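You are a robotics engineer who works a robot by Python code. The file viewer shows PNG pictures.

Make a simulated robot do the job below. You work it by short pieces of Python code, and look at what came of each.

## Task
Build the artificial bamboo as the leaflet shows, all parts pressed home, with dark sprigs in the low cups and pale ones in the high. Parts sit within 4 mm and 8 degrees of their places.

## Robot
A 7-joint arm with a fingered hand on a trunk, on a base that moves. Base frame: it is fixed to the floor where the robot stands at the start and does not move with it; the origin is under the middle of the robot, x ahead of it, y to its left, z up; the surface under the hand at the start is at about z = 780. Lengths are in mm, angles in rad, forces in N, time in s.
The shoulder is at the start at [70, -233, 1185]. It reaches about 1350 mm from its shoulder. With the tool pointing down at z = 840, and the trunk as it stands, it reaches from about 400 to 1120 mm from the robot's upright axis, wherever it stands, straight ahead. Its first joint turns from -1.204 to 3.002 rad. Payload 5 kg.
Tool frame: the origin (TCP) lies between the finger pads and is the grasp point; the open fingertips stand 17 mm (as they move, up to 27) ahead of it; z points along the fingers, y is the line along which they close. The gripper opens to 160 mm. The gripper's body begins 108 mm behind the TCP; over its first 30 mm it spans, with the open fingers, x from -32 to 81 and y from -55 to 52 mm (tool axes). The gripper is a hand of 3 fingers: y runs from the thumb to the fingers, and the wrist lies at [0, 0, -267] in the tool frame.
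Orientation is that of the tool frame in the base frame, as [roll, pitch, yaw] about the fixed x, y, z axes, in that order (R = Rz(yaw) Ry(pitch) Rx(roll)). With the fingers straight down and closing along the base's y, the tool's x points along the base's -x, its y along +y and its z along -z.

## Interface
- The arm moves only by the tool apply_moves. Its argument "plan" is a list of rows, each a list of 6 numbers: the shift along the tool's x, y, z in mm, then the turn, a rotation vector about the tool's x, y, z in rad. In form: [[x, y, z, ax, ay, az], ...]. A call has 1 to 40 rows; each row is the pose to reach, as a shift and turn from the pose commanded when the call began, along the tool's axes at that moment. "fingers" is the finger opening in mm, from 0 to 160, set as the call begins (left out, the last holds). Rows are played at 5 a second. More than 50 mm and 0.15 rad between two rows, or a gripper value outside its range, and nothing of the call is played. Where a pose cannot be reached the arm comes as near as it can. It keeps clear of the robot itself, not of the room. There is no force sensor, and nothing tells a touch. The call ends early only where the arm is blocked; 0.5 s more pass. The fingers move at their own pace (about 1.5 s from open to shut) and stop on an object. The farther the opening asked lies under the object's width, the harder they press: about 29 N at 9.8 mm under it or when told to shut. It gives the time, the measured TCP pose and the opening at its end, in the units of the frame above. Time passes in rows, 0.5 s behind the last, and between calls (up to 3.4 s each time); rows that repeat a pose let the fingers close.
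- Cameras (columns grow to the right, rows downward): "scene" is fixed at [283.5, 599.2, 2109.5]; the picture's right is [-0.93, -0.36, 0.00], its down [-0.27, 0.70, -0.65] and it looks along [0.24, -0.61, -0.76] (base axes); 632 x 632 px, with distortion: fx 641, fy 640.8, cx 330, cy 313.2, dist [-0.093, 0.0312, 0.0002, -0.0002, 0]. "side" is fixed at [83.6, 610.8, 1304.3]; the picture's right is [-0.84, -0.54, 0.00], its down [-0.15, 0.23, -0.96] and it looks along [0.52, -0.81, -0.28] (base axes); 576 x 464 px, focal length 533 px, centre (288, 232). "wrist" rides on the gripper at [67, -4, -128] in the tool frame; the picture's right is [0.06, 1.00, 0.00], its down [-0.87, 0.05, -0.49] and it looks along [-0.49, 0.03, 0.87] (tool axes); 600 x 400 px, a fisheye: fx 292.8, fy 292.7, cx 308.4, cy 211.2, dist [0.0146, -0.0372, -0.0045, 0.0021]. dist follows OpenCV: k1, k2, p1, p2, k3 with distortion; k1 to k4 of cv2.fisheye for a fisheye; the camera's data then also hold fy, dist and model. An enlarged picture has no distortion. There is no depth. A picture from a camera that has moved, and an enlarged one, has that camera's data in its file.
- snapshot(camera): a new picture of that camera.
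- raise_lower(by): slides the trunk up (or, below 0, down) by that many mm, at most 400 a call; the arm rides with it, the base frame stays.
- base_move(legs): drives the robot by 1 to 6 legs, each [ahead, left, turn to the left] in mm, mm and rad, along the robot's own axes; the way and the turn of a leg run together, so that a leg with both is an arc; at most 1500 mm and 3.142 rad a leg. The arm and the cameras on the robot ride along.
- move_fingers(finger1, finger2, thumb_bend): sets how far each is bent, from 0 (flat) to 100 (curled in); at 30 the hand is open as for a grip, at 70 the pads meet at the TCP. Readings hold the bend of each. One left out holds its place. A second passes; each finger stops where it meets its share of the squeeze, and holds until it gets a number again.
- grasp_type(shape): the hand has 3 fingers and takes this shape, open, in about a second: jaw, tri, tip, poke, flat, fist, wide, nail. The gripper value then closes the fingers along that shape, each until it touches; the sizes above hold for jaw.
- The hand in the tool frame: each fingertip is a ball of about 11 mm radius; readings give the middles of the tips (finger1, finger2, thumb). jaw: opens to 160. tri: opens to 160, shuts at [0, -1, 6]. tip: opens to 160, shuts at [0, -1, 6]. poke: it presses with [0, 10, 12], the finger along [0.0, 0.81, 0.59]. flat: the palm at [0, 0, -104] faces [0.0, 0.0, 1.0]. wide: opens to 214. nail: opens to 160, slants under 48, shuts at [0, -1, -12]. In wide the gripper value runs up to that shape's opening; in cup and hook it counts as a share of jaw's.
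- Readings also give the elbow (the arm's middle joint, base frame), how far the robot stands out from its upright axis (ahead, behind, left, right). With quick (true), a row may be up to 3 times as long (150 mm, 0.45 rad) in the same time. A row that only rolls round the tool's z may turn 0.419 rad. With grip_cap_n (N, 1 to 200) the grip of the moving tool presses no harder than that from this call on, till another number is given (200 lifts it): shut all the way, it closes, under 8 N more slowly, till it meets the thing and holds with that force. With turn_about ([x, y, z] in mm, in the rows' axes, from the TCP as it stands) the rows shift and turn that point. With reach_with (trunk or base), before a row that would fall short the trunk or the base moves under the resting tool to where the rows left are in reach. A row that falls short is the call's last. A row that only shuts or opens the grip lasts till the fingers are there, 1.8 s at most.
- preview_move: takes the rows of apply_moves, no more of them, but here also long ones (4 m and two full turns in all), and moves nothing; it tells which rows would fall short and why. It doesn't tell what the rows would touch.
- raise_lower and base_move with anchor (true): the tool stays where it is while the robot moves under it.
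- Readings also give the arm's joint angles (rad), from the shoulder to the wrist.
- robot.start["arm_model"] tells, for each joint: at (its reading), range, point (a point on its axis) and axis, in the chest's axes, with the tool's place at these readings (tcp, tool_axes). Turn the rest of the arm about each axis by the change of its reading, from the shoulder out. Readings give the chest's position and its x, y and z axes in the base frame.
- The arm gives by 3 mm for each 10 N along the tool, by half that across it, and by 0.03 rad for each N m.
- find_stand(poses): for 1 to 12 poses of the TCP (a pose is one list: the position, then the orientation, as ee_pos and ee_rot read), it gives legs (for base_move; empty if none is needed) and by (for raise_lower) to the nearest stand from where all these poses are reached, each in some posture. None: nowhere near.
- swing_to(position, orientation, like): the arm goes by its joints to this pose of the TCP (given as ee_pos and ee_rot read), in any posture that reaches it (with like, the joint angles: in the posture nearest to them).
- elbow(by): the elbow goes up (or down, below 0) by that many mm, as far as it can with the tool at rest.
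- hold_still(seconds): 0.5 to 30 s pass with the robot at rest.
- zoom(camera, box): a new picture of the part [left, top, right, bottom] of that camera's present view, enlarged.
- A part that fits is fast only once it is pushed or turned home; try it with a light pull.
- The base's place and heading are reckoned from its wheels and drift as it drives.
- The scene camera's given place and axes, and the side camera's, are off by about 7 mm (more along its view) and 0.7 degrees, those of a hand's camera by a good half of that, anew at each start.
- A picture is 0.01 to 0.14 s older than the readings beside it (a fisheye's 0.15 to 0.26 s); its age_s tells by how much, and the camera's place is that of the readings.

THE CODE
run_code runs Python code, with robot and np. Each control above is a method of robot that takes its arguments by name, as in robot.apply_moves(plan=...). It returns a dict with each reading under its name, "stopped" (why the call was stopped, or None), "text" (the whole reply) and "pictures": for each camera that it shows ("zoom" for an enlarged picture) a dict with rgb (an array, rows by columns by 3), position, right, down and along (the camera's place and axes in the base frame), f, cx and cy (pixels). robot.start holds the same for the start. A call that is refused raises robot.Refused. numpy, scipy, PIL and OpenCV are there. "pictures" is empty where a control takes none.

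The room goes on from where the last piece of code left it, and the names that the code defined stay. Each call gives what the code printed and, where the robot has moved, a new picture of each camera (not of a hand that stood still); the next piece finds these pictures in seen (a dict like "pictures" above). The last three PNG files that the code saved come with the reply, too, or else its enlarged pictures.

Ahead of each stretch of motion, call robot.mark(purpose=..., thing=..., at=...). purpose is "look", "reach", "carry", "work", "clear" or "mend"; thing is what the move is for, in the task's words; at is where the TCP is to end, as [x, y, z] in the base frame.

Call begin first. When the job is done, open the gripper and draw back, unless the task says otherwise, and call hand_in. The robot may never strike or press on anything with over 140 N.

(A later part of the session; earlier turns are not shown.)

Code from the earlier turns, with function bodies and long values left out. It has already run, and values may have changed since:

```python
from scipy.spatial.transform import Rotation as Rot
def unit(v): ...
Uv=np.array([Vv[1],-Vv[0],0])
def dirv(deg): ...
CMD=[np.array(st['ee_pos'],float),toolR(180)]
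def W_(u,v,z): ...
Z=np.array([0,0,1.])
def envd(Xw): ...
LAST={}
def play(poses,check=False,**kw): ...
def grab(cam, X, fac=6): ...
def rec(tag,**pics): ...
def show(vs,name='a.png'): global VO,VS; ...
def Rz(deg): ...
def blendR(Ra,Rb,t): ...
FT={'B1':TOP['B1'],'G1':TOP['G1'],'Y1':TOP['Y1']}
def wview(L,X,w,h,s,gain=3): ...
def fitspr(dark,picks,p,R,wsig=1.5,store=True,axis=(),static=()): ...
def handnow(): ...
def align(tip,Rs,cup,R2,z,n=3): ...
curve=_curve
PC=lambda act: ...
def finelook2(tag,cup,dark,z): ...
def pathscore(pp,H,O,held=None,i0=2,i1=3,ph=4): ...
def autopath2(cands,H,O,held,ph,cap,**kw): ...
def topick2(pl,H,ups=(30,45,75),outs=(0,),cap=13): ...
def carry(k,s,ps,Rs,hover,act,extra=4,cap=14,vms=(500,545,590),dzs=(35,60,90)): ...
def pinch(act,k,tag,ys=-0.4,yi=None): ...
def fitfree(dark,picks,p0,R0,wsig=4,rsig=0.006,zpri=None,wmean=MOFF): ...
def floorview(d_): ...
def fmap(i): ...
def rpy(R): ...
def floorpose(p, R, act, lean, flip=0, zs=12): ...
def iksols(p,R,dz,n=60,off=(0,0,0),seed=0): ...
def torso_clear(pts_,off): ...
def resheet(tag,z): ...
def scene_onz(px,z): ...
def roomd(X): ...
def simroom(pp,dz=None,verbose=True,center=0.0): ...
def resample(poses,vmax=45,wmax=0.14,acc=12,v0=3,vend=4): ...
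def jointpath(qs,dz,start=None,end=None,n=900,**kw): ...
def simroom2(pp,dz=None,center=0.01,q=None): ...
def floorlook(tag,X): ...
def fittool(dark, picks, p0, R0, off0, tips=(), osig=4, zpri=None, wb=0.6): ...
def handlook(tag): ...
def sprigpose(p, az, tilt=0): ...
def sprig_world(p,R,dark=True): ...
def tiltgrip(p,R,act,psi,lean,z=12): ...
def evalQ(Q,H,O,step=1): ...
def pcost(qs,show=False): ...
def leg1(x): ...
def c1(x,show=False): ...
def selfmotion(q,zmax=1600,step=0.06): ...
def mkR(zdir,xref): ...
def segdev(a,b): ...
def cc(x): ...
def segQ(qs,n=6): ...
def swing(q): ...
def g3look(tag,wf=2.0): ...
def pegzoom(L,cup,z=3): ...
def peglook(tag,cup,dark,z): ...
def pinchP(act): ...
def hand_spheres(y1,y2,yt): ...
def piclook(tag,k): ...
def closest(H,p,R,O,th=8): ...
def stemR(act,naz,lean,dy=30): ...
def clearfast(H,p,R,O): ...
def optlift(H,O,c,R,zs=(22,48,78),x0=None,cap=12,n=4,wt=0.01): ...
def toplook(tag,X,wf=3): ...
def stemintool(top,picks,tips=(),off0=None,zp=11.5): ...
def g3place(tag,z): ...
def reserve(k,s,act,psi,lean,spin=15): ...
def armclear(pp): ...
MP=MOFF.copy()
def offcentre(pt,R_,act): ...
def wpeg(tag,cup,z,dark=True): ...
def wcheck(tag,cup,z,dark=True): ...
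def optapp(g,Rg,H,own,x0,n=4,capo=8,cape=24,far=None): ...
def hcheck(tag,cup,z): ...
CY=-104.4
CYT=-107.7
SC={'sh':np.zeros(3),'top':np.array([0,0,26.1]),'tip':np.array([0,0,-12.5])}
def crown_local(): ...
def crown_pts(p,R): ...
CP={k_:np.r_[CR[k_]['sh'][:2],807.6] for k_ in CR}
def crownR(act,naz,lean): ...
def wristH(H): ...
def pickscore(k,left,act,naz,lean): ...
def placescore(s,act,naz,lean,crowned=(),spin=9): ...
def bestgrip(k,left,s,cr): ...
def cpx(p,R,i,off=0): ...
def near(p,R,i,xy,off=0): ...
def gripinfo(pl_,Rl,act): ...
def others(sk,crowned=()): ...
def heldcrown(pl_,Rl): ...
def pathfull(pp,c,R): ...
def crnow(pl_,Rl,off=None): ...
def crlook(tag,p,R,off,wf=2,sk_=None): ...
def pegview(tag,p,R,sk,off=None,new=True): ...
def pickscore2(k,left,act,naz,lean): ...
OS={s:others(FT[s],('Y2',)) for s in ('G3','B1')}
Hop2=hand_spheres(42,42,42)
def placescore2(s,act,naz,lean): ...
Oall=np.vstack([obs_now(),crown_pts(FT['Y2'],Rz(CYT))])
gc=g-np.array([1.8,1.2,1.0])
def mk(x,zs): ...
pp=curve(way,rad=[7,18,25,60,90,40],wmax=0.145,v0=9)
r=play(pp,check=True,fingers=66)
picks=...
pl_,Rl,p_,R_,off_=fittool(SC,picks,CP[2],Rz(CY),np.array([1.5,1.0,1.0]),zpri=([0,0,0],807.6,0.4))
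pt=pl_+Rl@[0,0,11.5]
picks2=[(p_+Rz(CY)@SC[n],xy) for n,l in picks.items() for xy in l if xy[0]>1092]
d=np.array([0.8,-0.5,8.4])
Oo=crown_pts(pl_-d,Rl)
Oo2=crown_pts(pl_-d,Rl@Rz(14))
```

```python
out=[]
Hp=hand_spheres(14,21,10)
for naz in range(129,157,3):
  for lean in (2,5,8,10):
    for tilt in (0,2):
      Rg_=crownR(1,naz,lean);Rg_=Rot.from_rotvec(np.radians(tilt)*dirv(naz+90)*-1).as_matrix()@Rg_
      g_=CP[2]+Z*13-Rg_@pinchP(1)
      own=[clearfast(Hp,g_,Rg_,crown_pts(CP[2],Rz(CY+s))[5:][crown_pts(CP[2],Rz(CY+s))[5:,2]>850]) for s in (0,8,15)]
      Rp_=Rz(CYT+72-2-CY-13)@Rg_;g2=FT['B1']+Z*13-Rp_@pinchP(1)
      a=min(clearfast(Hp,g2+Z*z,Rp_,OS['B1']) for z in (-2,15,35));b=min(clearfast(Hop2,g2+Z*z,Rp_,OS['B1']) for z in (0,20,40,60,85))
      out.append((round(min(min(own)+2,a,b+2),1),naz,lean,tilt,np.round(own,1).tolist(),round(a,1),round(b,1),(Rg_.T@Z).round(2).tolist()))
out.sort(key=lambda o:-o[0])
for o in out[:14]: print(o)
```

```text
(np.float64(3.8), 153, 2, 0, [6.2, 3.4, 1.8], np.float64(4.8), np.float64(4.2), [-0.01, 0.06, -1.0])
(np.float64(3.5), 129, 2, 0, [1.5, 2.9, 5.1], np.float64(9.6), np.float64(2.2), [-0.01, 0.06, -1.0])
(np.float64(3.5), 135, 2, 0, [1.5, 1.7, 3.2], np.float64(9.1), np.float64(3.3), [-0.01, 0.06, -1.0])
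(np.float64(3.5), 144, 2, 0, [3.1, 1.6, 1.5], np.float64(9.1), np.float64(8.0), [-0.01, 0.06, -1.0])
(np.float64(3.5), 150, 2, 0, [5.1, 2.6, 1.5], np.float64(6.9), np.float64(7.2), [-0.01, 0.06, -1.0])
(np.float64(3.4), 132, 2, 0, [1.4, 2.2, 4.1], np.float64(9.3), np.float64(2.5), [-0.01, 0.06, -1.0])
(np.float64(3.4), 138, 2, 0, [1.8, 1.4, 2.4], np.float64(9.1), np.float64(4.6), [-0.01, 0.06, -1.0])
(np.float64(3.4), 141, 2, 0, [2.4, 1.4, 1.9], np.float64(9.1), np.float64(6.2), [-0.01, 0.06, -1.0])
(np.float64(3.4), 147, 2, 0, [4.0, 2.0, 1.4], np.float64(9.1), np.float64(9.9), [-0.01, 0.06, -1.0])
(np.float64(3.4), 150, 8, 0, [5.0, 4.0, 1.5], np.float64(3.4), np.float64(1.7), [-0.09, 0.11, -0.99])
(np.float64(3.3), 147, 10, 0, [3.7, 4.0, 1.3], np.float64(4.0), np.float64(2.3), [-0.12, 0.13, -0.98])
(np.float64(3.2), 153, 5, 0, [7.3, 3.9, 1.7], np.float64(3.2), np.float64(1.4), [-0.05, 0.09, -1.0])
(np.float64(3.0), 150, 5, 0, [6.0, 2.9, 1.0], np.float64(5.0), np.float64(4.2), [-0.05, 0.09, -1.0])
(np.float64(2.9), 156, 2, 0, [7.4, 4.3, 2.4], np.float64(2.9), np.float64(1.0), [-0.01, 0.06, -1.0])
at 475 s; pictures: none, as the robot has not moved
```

```python
c,R=CMD[0].copy(),CMD[1].copy()
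Rg=crownR(1,146,3);ptw=c+R@np.array([6.6,-0.8,11.2])+Z*1.2   # pinch point in the commanded frame
tg=ptw-Rg@pinchP(1);print(tg-c)
pp=[]
for a,b in [(.3,.2),(.68,.55),(.93,.85),(1,1)]:
    Ri=blendR(R,Rg,a);pw=(c+R@pinchP(1))*(1-b)+ptw*b;pp.append((pw-Ri@pinchP(1),Ri))
o2=p_+Z*11.5-(c+R@np.array([6.6,-0.8,11.2]));Oo=np.vstack([crown_pts(p_,Rz(CY)),crown_pts(CP[1],Rz(CY))])
print(o2,[[round(float(clearfast(hand_spheres(y,y,y+1),p+o2,R_i,Oo)),1) for y in (44,30,22)] for p,R_i in pp])
r=play(pp,fingers=22);print(r['fingertips'],r['bend'])
L=crlook('cr2b',p_,Rz(CY),off_)
```

```text
[-0.01  1.96 -7.91]
[ 1.17 -0.1   0.34] [[14.3, 9.8, 6.8], [14.2, 9.7, 6.7], [14.3, 9.9, 7.0], [13.9, 10.0, 7.1]]
t 476.3 pos [801.3, 102.1, 824.4] -cmd [-0.5  0.7  1.8] mrad [ 4.  3. -3.] gap 24.1 q [ 1.7  -0.06 -2.04  1.32 -1.07  0.28  0.72] elbow [  81.  580. 1352.] chest z 1293.4 
[[14.9, 21.9, 5.5], [-15.4, 23.2, 6.5], [0.0, -22.8, 4.3]] [64.0, 64.0, 64.0]
{'sh': [273, 626], 'top': [273, 479], 'tip': [273, 701], 'c': [451, 90], 'b': [264, 39], 'a': [89, 97], 'd': [165, 188], 'e': [396, 183]}
{'sh': [819, 536], 'top': [819, 454], 'tip': [819, 577], 'c': [987, 170], 'b': [781, 90], 'a': [627, 232], 'd': [737, 404], 'e': [963, 365]}
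{'sh': [1353, 329], 'top': [1363, 384], 'tip': [1349, 306], 'c': [1198, 525], 'b': [1216, 732], 'a': [1455, 768], 'd': [1643, 626], 'e': [1525, 437]}
at 476 s; pictures: scene, wrist, side, a.png
```

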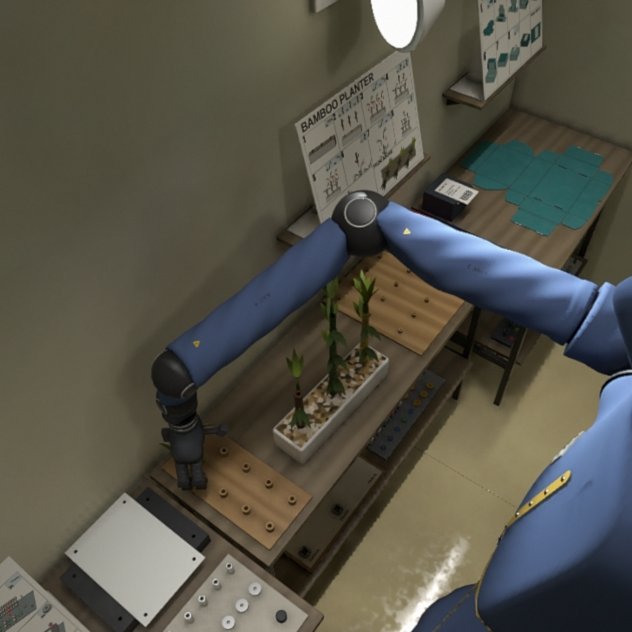

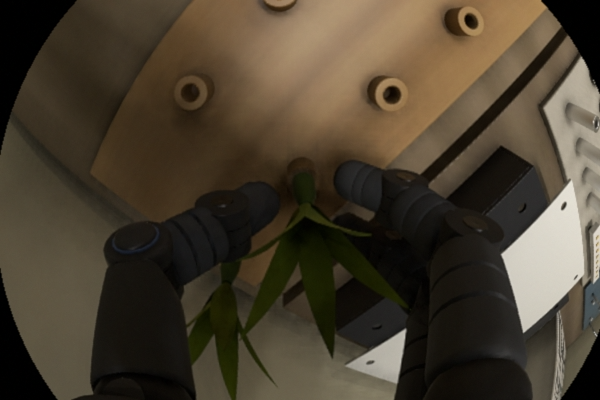

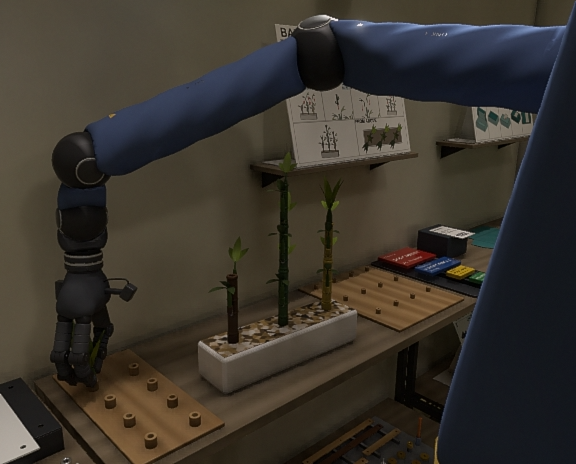

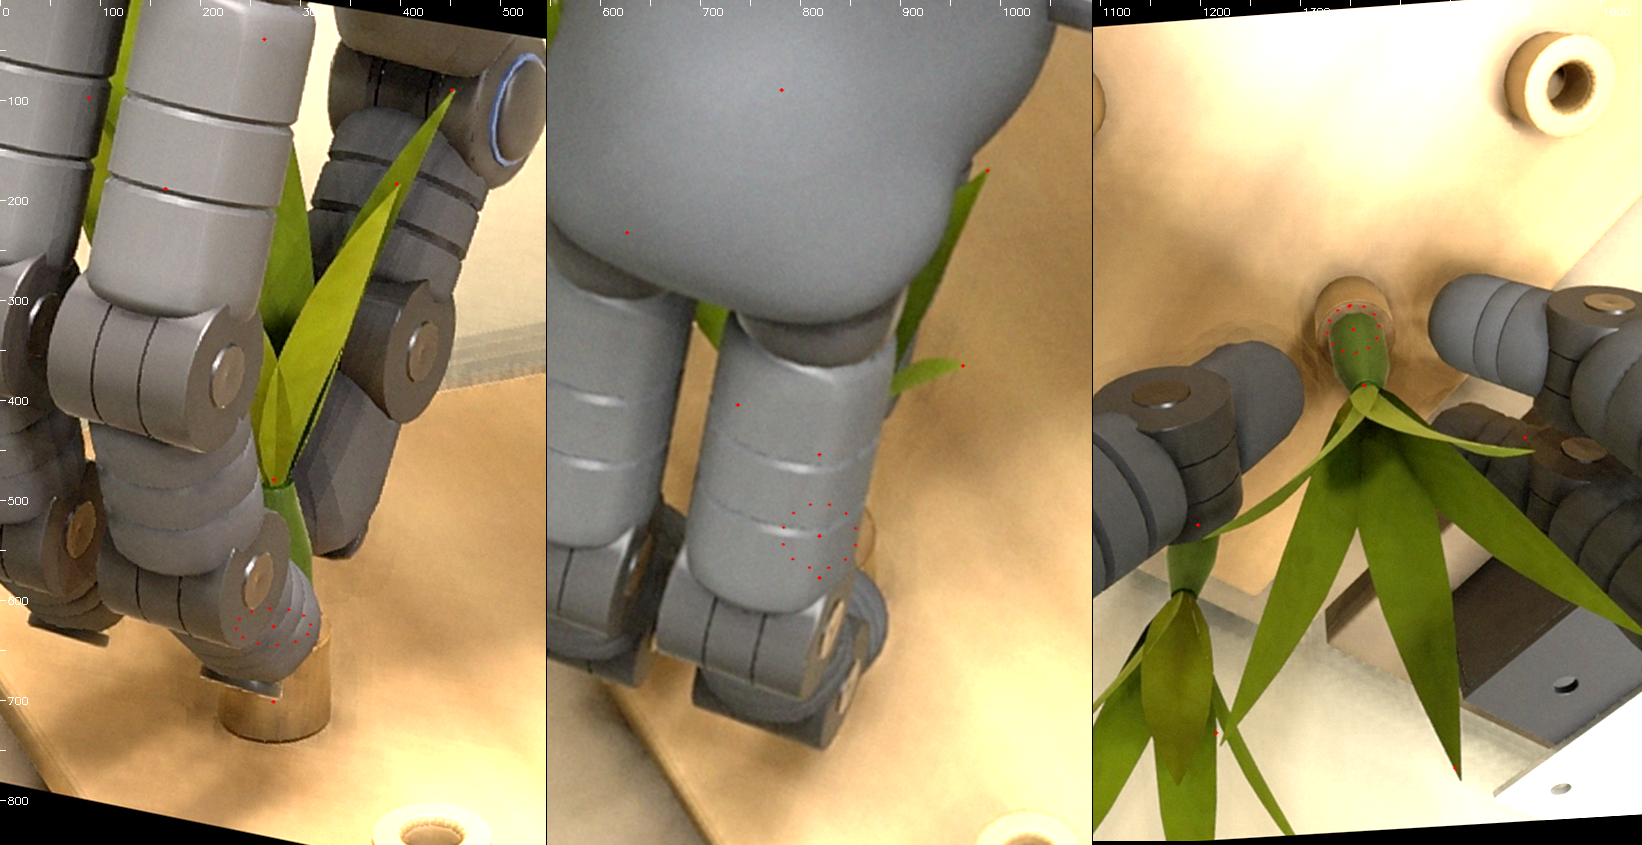

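```python
picks=dict(top=[(273,486),(1366,390)],sh=[(1356,337)],c=[(453,90),(1203,536)],e=[(398,184),(964,365),(1535,451)],b=[(1222,745)],a=[(1461,782)])
pl_,Rl,p2,R_,off_=fittool(SC,picks,p_,Rz(CY),off_,zpri=([0,0,0],807.5,0.4))
pt=pl_+Rl@[0,0,12.7];print('pt',pt.round(1),'shift',(pt-pinchP(1)).round(1))
nt=unit([15,25,0]);print('off line',round(float(np.cross(nt,pt-pinchP(1))[2]),2));gripinfo(pl_,Rl,1)
```

```text
res [-0.2 -2.4  0.7  1.3  0.2 -1.   0.1  0.4  0.2  0.6 -0.1  0.4  0.2  0.5 -0.3 -0.4 -0.9  0.3  0.1 -0.7 -0.4] hand offset [ 1.2 -0.4 -1. ] 
   world [797.9  98.7 807.3] axis [-0. -0.  1.] sd [0.7 0.7 0.7] 
   in tool [ 5.7 -1.9 15.8] axis [-0.01  0.07 -1.  ]
pt [ 5.5 -1.   3.2] shift [-0.3 -0.7  0.5]
off line -0.12
finger in part [-12.9 -20.5  13.2] r 24.2 thumb [12.2 19.3 11.4] r 22.8 off line -0.0
at 476 s; pictures: none, as the robot has not moved
```

```python
r=robot.move_fingers(finger1=72.8,thumb_bend=70.3);LAST['r']=r;print(r['fingertips'],r['bend'],r['finger_gap'],r['stopped'])
L=crlook('cr2p',p2,Rz(CY+13),off_)
```

```text
[[14.7, 13.3, 4.9], [-14.5, 20.6, 5.6], [0.0, -12.5, 5.0]] [69.0, 65.0, 70.0] 14.0 None
{'sh': [273, 626], 'top': [273, 479], 'tip': [273, 701], 'c': [431, 74], 'b': [222, 42], 'a': [81, 115], 'd': [205, 197], 'e': [427, 170]}
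{'sh': [819, 536], 'top': [819, 454], 'tip': [819, 577], 'c': [961, 140], 'b': [740, 101], 'a': [626, 270], 'd': [779, 416], 'e': [988, 334]}
{'sh': [1356, 336], 'top': [1367, 392], 'tip': [1352, 312], 'c': [1175, 582], 'b': [1256, 767], 'a': [1505, 767], 'd': [1660, 601], 'e': [1472, 441]}
at 478 s; pictures: scene, wrist, side, a.png
```

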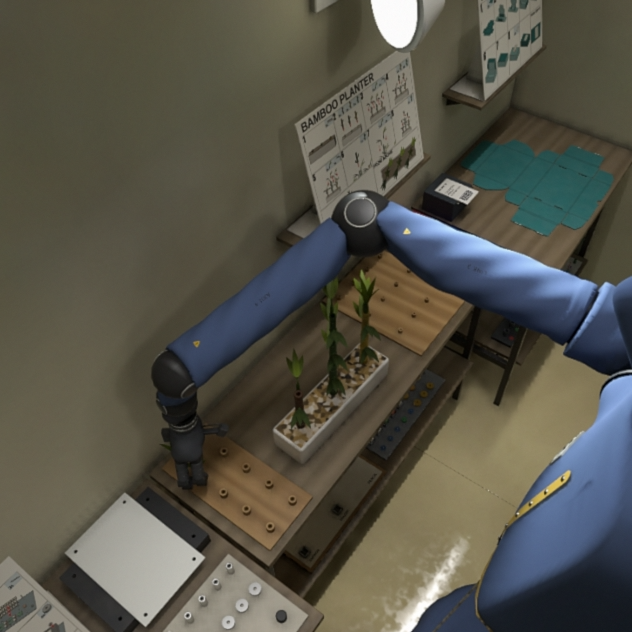

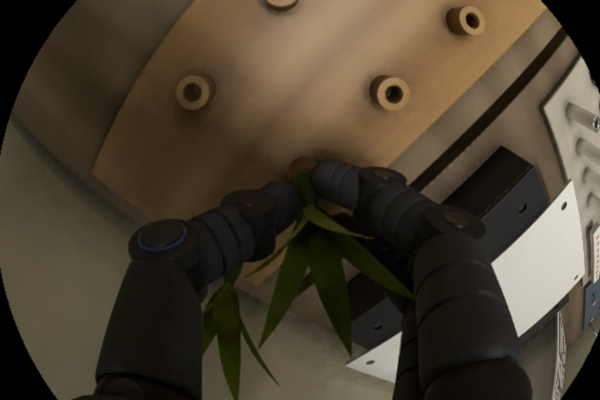

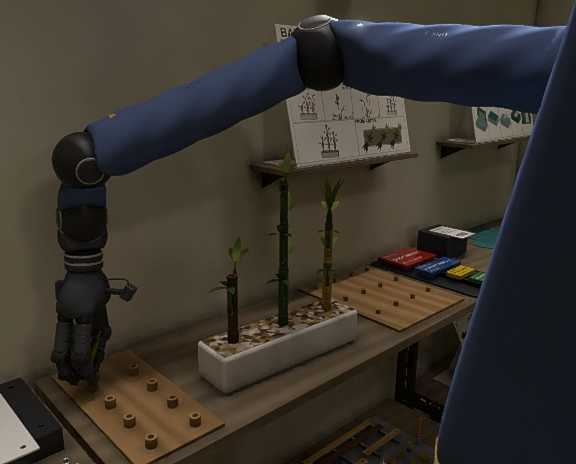

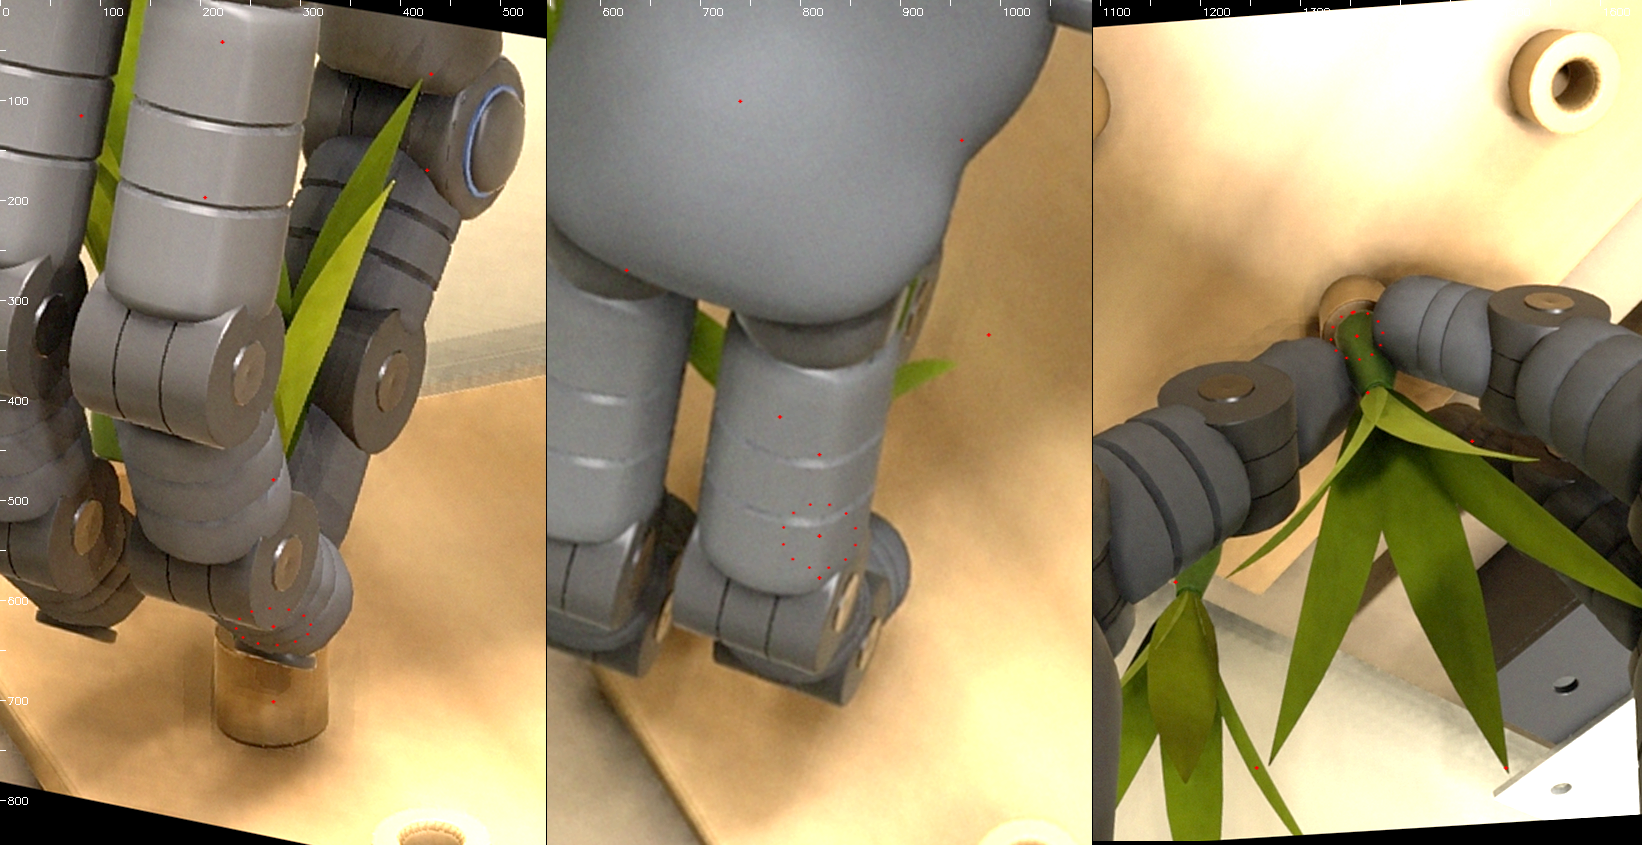

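```python
picks=dict(top=[(1378,389)],sh=[(1358,334)],c=[(421,82),(1224,578)],e=[(395,179),(957,365),(1541,460)],b=[(1269,766)],a=[(1509,773)])
pl_,Rl,p2,R_,off_=fittool(SC,picks,p2,Rz(CY+6),off_,zpri=([0,0,0],808,0.6))
print('yaw',np.degrees(np.arctan2(R_[1,0],R_[0,0])));gripinfo(pl_,Rl,1)
L2=rec('cr2pz',wrist=grab('wrist',p2+Z*12,5));show([wview(L2,p2+Z*12,50,44,14,5)])
```

```text
res [-1.4  1.6  1.4 -0.9  0.1 -1.   0.1  0.4 -0.9  0.6  0.8 -0.2  0.1 -0.7 -0.1  0.1 -0.1 -0.2 -0.5] hand offset [ 1.3 -0.3 -1.1] 
   world [796.9  99.1 807.7] axis [0.01 0.04 1.  ] sd [0.7 0.7 0.7] 
   in tool [ 6.6 -1.  15.4] axis [-0.04  0.11 -0.99]
yaw -97.54745581850842
finger in part [ -7.3 -12.9  13. ] r 14.8 thumb [ 6.4 13.4 10.8] r 14.8 off line -0.5
at 478 s; pictures: a.png
```

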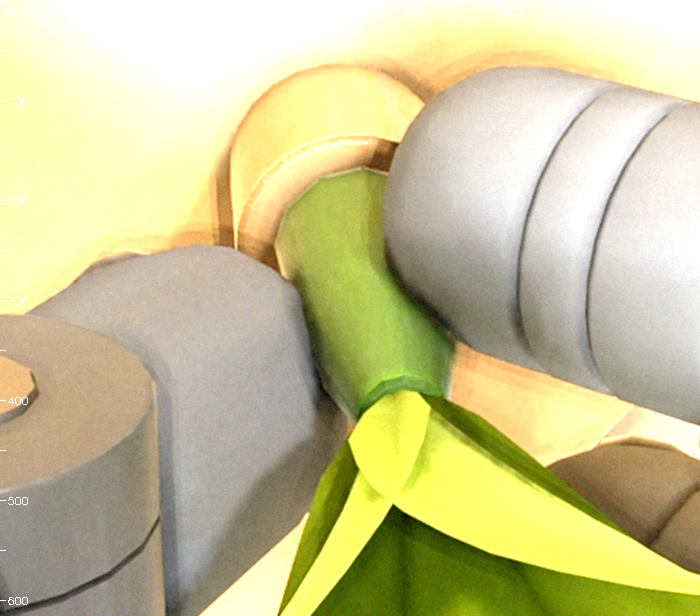

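```python
Hn=handnow();pl0=pl_+np.array([0.2,0.6,0]);Rl0=Rl.copy()
for s in ('B1','G3'):
  O=OS[s];cup=FT[s]
  for dyaw in (66,69,72):
    Rp=Rz(CYT+dyaw)@Rl0.T;g=FT[s]-Rp@pl0
    print(s,dyaw,'closed',[round(float(clearfast(Hn,g+Z*z,Rp,O)),1) for z in (-3,15,35)],'open',[[round(float(clearfast(hand_spheres(y,y,y),g+Z*z,Rp,O)),1) for z in (0,20,40,60,85)] for y in (24,42)],closest(Hn,g,Rp,O,10))
for n in (114,120,126,129):
  for l in (5,10,14): print(n,l,np.round(pickscore2(1,(1,),1,n,l)[1:]),[(s,np.round(placescore2(s,1,n+61,l)[:2]).tolist()) for s in ('B1','G3')])
```

```text
B1 66 closed [8.4, 10.9, 16.9] open [[5.3, 11.8, 12.3, 9.4, 7.4], [6.7, 10.3, 9.2, 7.6, 10.0]] [(6, 7.9, [-58.0, -21.0, 71.0], 0.3)]
B1 69 closed [6.7, 9.4, 16.4] open [[2.7, 9.7, 10.8, 7.8, 5.1], [3.7, 7.2, 6.4, 5.0, 6.9]] [(6, 6.1, [-58.0, -21.0, 71.0], 0.3)]
B1 72 closed [5.2, 8.1, 15.7] open [[0.3, 7.8, 9.4, 6.4, 3.0], [0.7, 4.2, 3.6, 2.3, 3.7]] [(6, 4.7, [-58.0, -21.0, 71.0], 0.3)]
G3 66 closed [9.8, 23.9, 37.4] open [[11.2, 27.1, 39.8, 53.7, 73.0], [11.5, 26.3, 39.0, 52.2, 70.5]] []
G3 69 closed [9.9, 24.6, 37.9] open [[11.5, 27.8, 40.8, 54.6, 73.8], [13.2, 27.7, 40.8, 53.8, 71.9]] []
G3 72 closed [10.1, 24.7, 38.4] open [[11.9, 28.1, 41.8, 55.5, 74.5], [14.6, 29.2, 42.5, 55.3, 73.3]] []
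114 5 [12. 18. 17.] [('B1', [4.0, 3.0]), ('G3', [11.0, 3.0])]
114 10 [11. 29. 15.] [('B1', [4.0, 4.0]), ('G3', [10.0, 5.0])]
114 14 [10. 35. 14.] [('B1', [-2.0, -1.0]), ('G3', [9.0, 3.0])]
120 5 [11. 15. 17.] [('B1', [10.0, 3.0]), ('G3', [10.0, 3.0])]
120 10 [10. 25. 15.] [('B1', [10.0, 6.0]), ('G3', [12.0, 6.0])]
120 14 [10. 29. 14.] [('B1', [5.0, 5.0]), ('G3', [11.0, 9.0])]
126 5 [ 9. 13. 17.] [('B1', [10.0, 3.0]), ('G3', [9.0, 3.0])]
126 10 [ 9. 19. 15.] [('B1', [12.0, 7.0]), ('G3', [12.0, 7.0])]
126 14 [ 9. 21. 14.] [('B1', [10.0, 8.0]), ('G3', [13.0, 9.0])]
129 5 [ 9. 11. 17.] [('B1', [9.0, 4.0]), ('G3', [9.0, 4.0])]
129 10 [ 9. 15. 15.] [('B1', [11.0, 8.0]), ('G3', [12.0, 7.0])]
129 14 [ 8. 17. 14.] [('B1', [8.0, 5.0]), ('G3', [14.0, 10.0])]
at 478 s; pictures: none, as the robot has not moved
```

```python
c,R=CMD[0].copy(),CMD[1].copy();sk=FT['G3'].copy();O=OS['G3'];Hd=heldcrown(pl0,Rl0);HH=np.vstack([Hn,Hd])
Rp=Rz(CYT+71)@Rl0.T;hov=sk+Z*24-Rp@pl0-np.array([1.5,0.5,0])
Oc=np.vstack([Oall,crown_pts(CP[1],Rz(CY))]);rel=-R[:,1]*0.8;res=[]
for zt in (1185,1200,1215):
  for u1,v1,z1 in ((-150,690,1120),(-120,660,1150),(-170,700,1060),(-100,650,1170),(-140,680,1160)):
    for rr in (40,60):
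        way=[(c+rel+Z*50,R),(W_(u1,v1,z1),blendR(R,Rp,.7)),(hov+Z*(zt-hov[2])-Uv*8,Rp),(hov,Rp)]
        pp=curve(way,rad=[25,120,rr],wmax=0.145,v0=3);F=pathfull(pp,c,R)
        a=[clearfast(HH,p+MP,R_,Oc) for p,R_ in F];e=min((envd(p+Hn[:,:3]@R_.T)-Hn[:,3]).min() for p,R_ in F)
        m=min(x for x,(p,_) in zip(a,F) if np.linalg.norm(p-hov)>25)
        res.append((round(m,1),round(e,1),len(pp),zt,(u1,v1,z1),rr,pp,np.round(a).astype(int).tolist()))
res.sort(key=lambda b:-min(b[0],22)+b[2]*0.7)
for b in res[:5]: print(b[:6])
print(res[0][7]);pp=res[0][6];mm,a,em,Q=armclear(pp);print(mm,a,em,Q[::4].round(2),Q[-1].round(2));print([np.round(p-c,1).tolist() for p,_ in pp[:4]])
```

```text
(np.float64(9.9), np.float64(68.3), 17, 1185, (-120, 660, 1150), 40)
(np.float64(9.9), np.float64(68.3), 17, 1185, (-120, 660, 1150), 60)
(np.float64(9.7), np.float64(68.3), 17, 1185, (-100, 650, 1170), 40)
(np.float64(9.7), np.float64(68.3), 17, 1185, (-100, 650, 1170), 60)
(np.float64(9.4), np.float64(68.2), 17, 1185, (-150, 690, 1120), 40)
[12, 13, 12, 11, 10, 10, 23, 34, 51, 70, 90, 108, 99, 94, 93, 97, 102, 107, 94, 82, 67, 55, 47, 42, 37, 38, 37, 33, 28, 24, 19, 14, 11, 8]
0.24129245451135062 64.93718896822998 9.910066049112586e-13 [[ 1.7  -0.07 -2.05  1.3  -1.07  0.3   0.7 ]
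 [ 1.86  0.05 -2.    1.49 -1.12  0.38  0.56]
 [ 2.08  0.22 -1.99  1.7  -1.16  0.54  0.21]
 [ 2.26  0.41 -2.04  1.87 -1.21  0.66 -0.23]
 [ 2.3   0.49 -2.09  1.93 -1.22  0.66 -0.4 ]] [ 2.3   0.49 -2.09  1.93 -1.22  0.66 -0.4 ]
[[0.1, -0.1, 8.9], [0.1, -0.5, 28.9], [-4.7, -6.4, 58.4], [-18.3, -22.1, 88.7]]
at 478 s; pictures: none, as the robot has not moved
```

```python
pp[0]=(pp[0][0]+rel*0.8,pp[0][1]);pp[1]=(pp[1][0]+rel*0.4,pp[1][1])
robot.mark(purpose='carry',thing='second crown',at=[float(x) for x in hov-Z*24])
r=play(pp,check=True);print(r['fingertips'],r['bend'])
p_,R_=crnow(pl0,Rl0)
L=crlook('cr2h',p_,R_,MP,sk_=sk)
```

```text
t 481.4 pos [595.0, -178.1, 1169.9] -cmd [0.2 2.2 1.2] mrad [3. 5. 1.] gap 13.6 q [ 2.32  0.48 -2.09  1.95 -1.21  0.67 -0.38] elbow [ 379.  412. 1627.] chest z 1293.4 
[[14.7, 13.3, 4.9], [-14.5, 20.6, 5.6], [-0.1, -11.9, 4.8]] [69.0, 65.0, 70.0]
{'sh': [273, 654], 'top': [273, 486], 'tip': [273, 741], 'c': [208, 77], 'b': [82, 88], 'a': [219, 99], 'd': [432, 93], 'e': [417, 80]}
{'sh': [819, 578], 'top': [818, 465], 'tip': [819, 635], 'c': [718, 70], 'b': [628, 219], 'a': [801, 327], 'd': [997, 240], 'e': [942, 83]}
{'sh': [1352, 336], 'top': [1369, 394], 'tip': [1345, 312], 'c': [1223, 580], 'b': [1268, 765], 'a': [1504, 768], 'd': [1674, 616], 'e': [1535, 457]}
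at 481 s; pictures: scene, wrist, side, a.png
```

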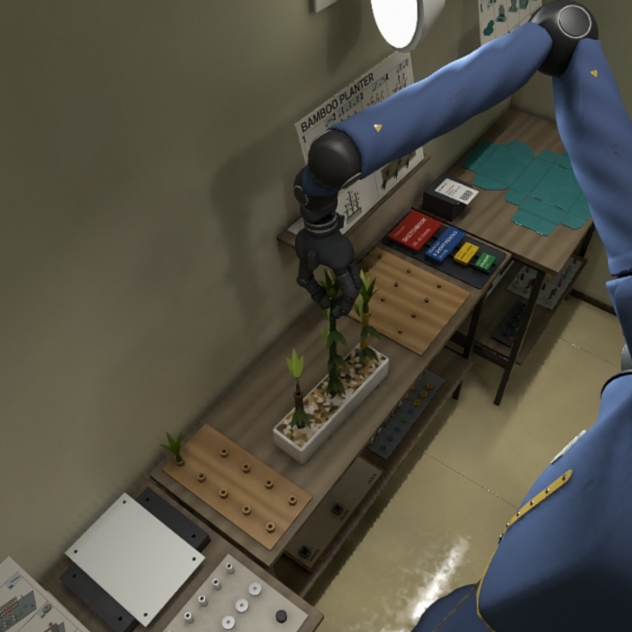

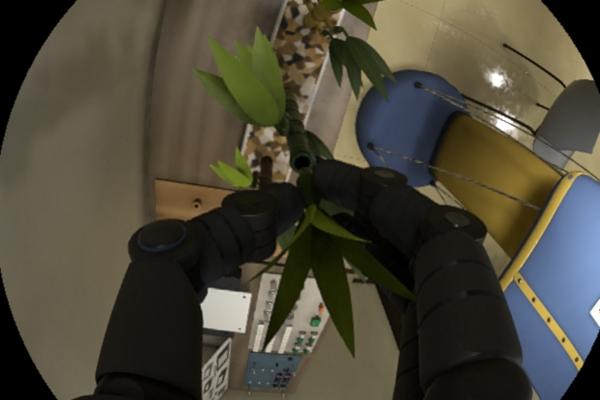

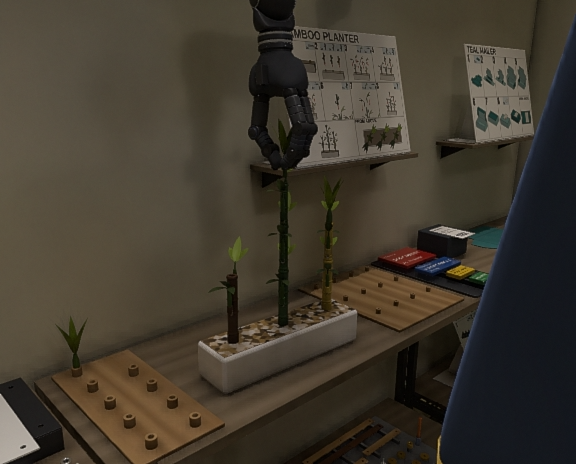

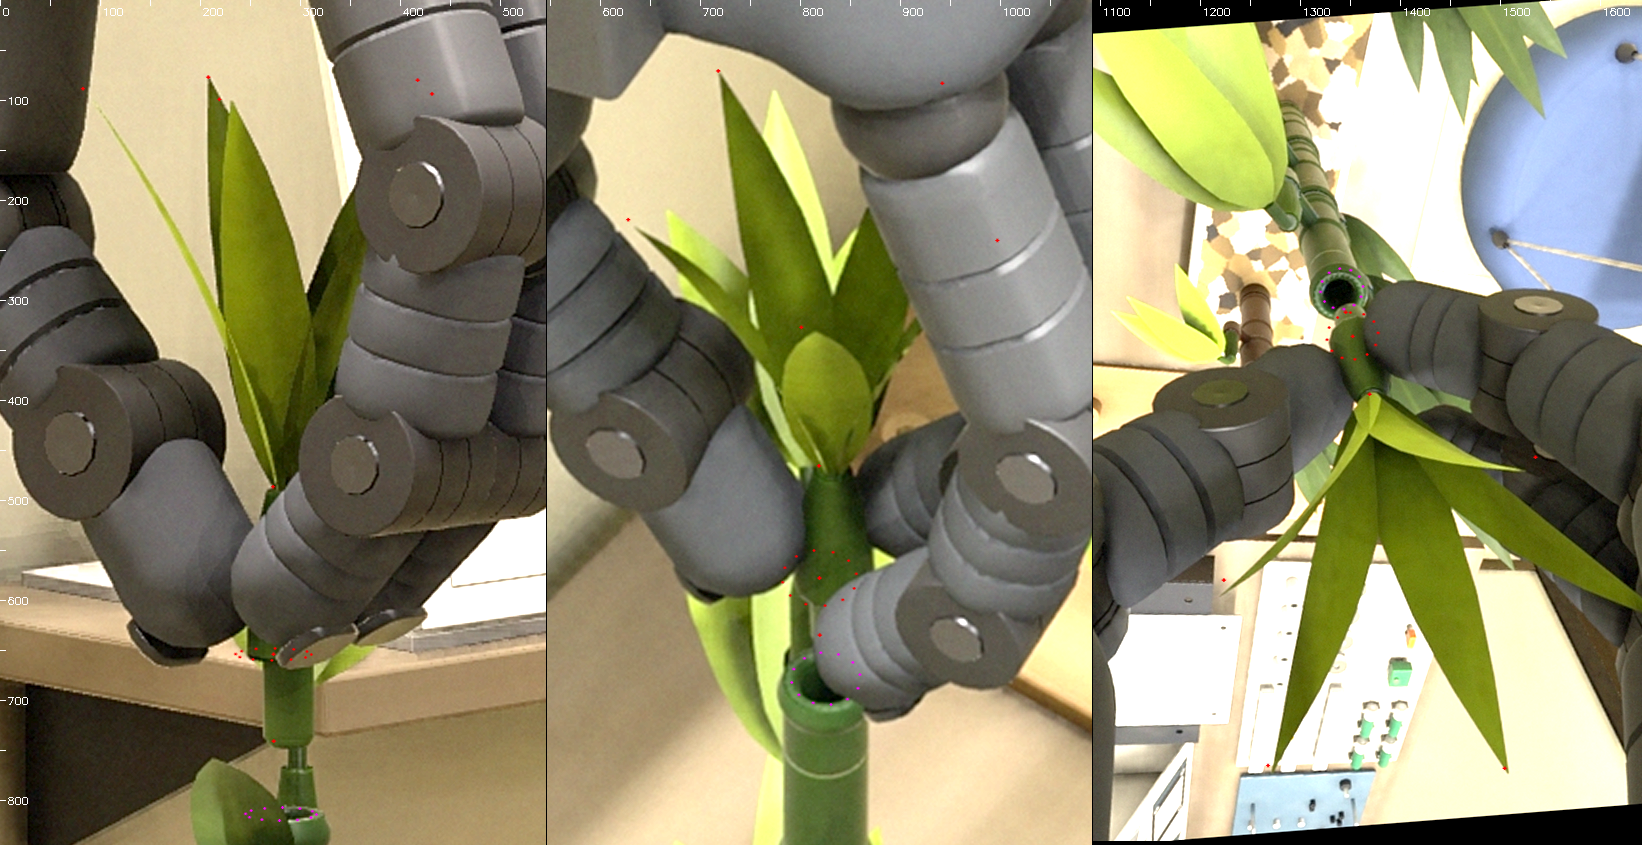

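```python
picks=dict(c=[(207,76),(720,72),(1224,592)],b=[(635,226),(1274,770)],a=[(232,100),(1507,772)],e=[(1522,469)],top=[(828,472),(1370,396)],sh=[(286,654)],tip=[(288,744)])
p_,R_=fitspr('crown',picks,p_,R_,wsig=2,store=False,static=[(sk,(1340,291))])
print('yaw',np.degrees(np.arctan2(R_[1,0],R_[0,0])),'axis',R_[:,2],'tip-sk',(p_+R_@SC['tip']-sk).round(1))
pl_,Rl,p3,R3,off_=fittool(SC,picks,p_,R_,MP);gripinfo(pl_,Rl,1)
L=pegview('cr2hz',p_,R_,sk,off_)
```

```text
res {'c1': [-0.3, 1.6], 'c2': [-2.2, 0.5], 'a6': [0.8, -1.7], 'e7': [1.7, -0.0], 'top8': [0.4, -2.7], 'top9': [2.0, 0.7], 'tip11': [-1.2, -1.5], 'static12': [-1.6, 0.8]} wrist shift [ 0.5 -1.9 -0.1]
   tip [ 593.2  -185.09 1140.68] +- [0.31 0.4  0.17] yaw -34.9 tilt (x,y) deg [0.8 0.2]
yaw -34.88480358603087 axis [0.01 0.   1.  ] tip-sk [-1.4  0.7 11.7]
   res [ 0.5  0.7 -0.1  1.1 -1.2  0.4  0.4  0.3 -0.8 -0.1 -0.5 -0.   0.4 -1.2  1.  -0.1  0.5 -1.8  0.7  1.2 -0.3  0.1 -0.5 -0.9] hand offset [ 0.7 -1.9  0.2] 
   world [ 593.3 -185.1 1154.2] axis [0.01 0.   1.  ] sd [0.7 0.8 0.7] 
   in tool [ 6.   0.3 15.7] axis [-0.05  0.1  -0.99]
finger in part [ -6.2 -12.7  13. ] r 14.1 thumb [ 7.7 13.  11.4] r 15.1 off line 0.5
at 481 s; pictures: a.png
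```

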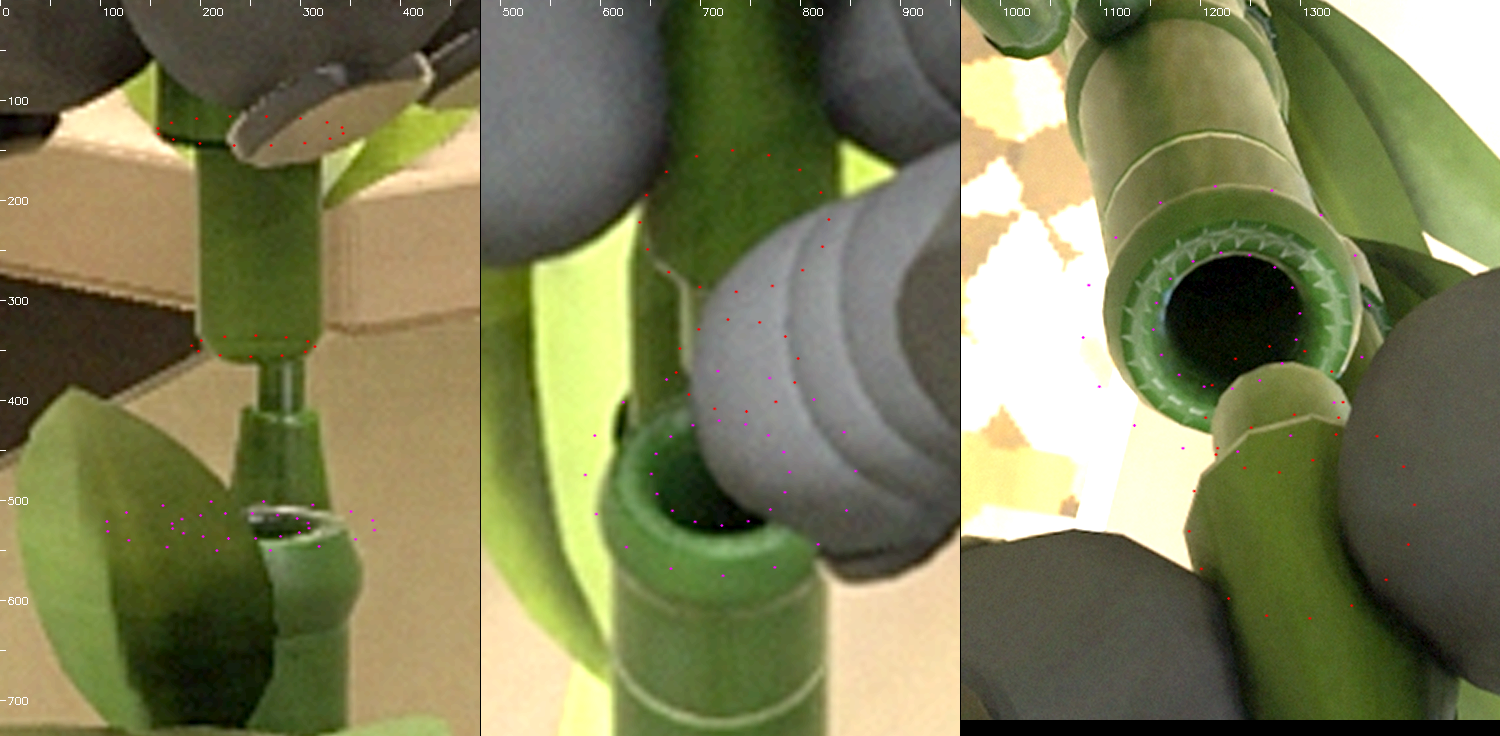

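```python
tip=p_+R_@SC['tip']+np.array([-0.35,0.1,-0.3]);R2=Rz(CYT+72)
r=play(align(tip,R_,sk,R2,2.0));print(r['fingertips'],r['bend'])
p_=sk+Z*15.6;R_=R2
L=pegview('cr2al',p_,R_,sk,off_)
```

```text
t 482.5 pos [597.0, -180.2, 1160.0] -cmd [0.7 1.  0.6] mrad [-1. -0. -2.] gap 13.6 q [ 2.31  0.5  -2.09  1.96 -1.19  0.64 -0.35] elbow [ 386.  413. 1622.] chest z 1293.4 
[[14.7, 13.3, 4.9], [-14.5, 20.6, 5.6], [-0.1, -11.9, 4.8]] [69.0, 65.0, 70.0]
at 482 s; pictures: scene, wrist, side, a.png
```

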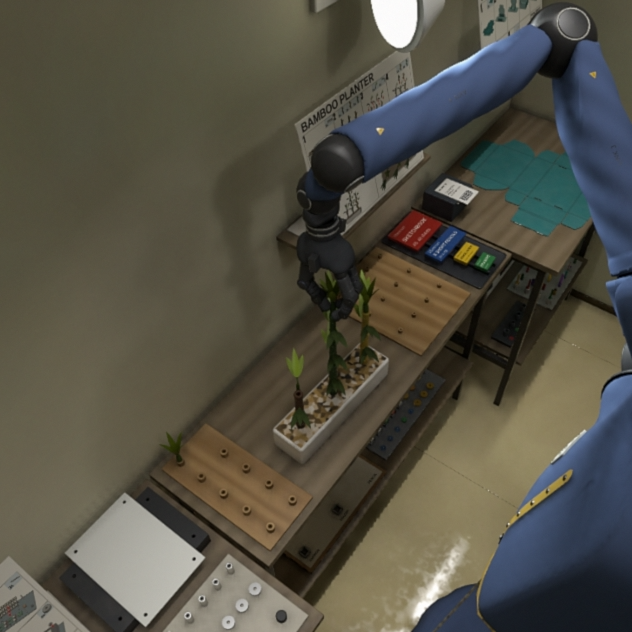

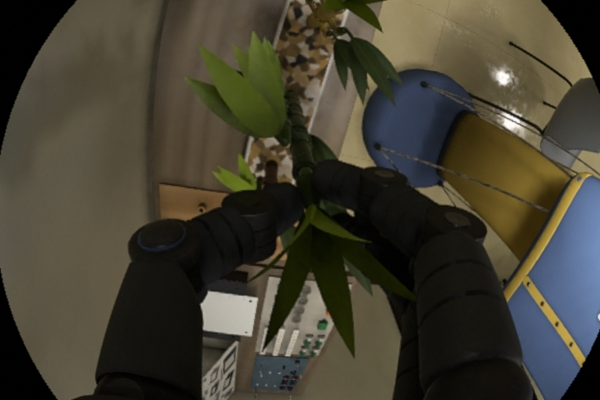

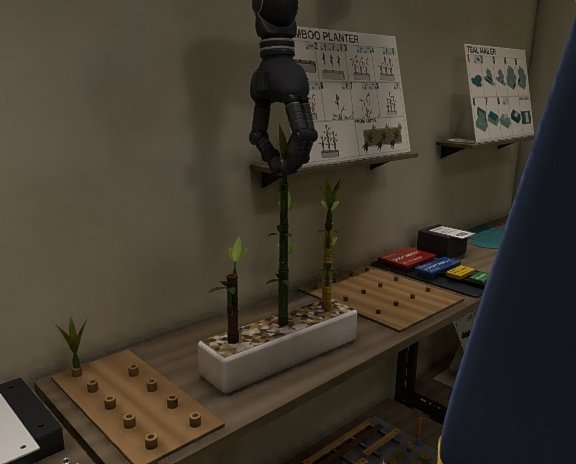

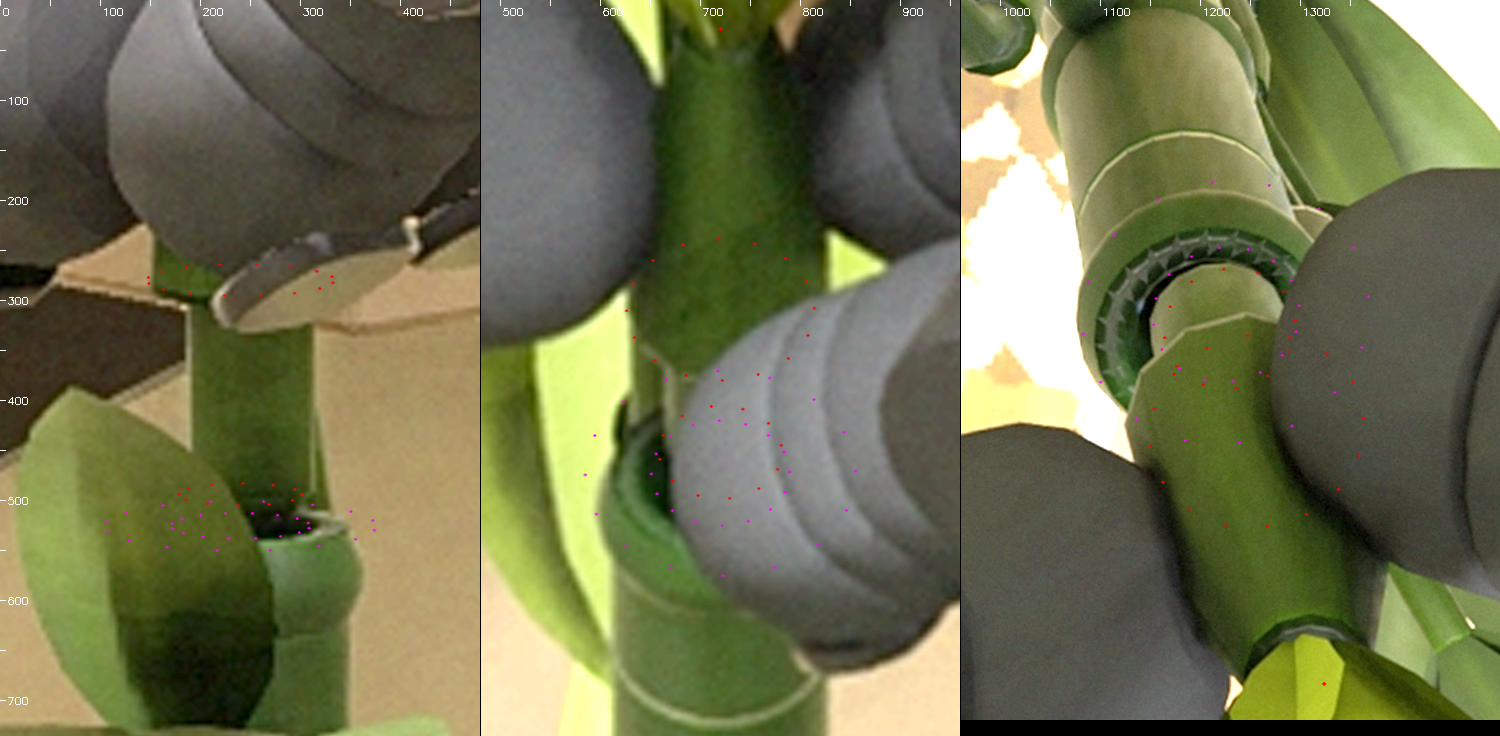

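```python
c,R=CMD[0].copy(),CMD[1].copy();dl=np.array([0.2,0.9,0])
r=play([(c+dl-Z*z,R) for z in (0.6,3,6.5,9.7)]);print(r['fingertips'],r['bend'])
p_=sk+Z*5.6
L=crlook('cr2in',p_,R_,off_,sk_=sk)
```

```text
t 483.6 pos [596.6, -179.1, 1150.4] -cmd [0.1 1.2 0.7] mrad [ 1. -0. -2.] gap 13.6 q [ 2.29  0.5  -2.09  1.96 -1.19  0.62 -0.35] elbow [ 388.  420. 1615.] chest z 1293.4 
[[14.7, 13.3, 4.9], [-14.5, 20.6, 5.6], [-0.1, -11.9, 4.8]] [69.0, 65.0, 70.0]
{'sh': [273, 653], 'top': [273, 486], 'tip': [273, 739], 'c': [206, 73], 'b': [84, 89], 'a': [224, 104], 'd': [435, 97], 'e': [417, 78]}
{'sh': [819, 576], 'top': [819, 465], 'tip': [819, 632], 'c': [717, 74], 'b': [631, 226], 'a': [806, 333], 'd': [1000, 243], 'e': [941, 84]}
{'sh': [1348, 342], 'top': [1364, 400], 'tip': [1341, 317], 'c': [1213, 597], 'b': [1267, 774], 'a': [1503, 771], 'd': [1664, 619], 'e': [1515, 469]}
at 484 s; pictures: scene, wrist, side, a.png
```

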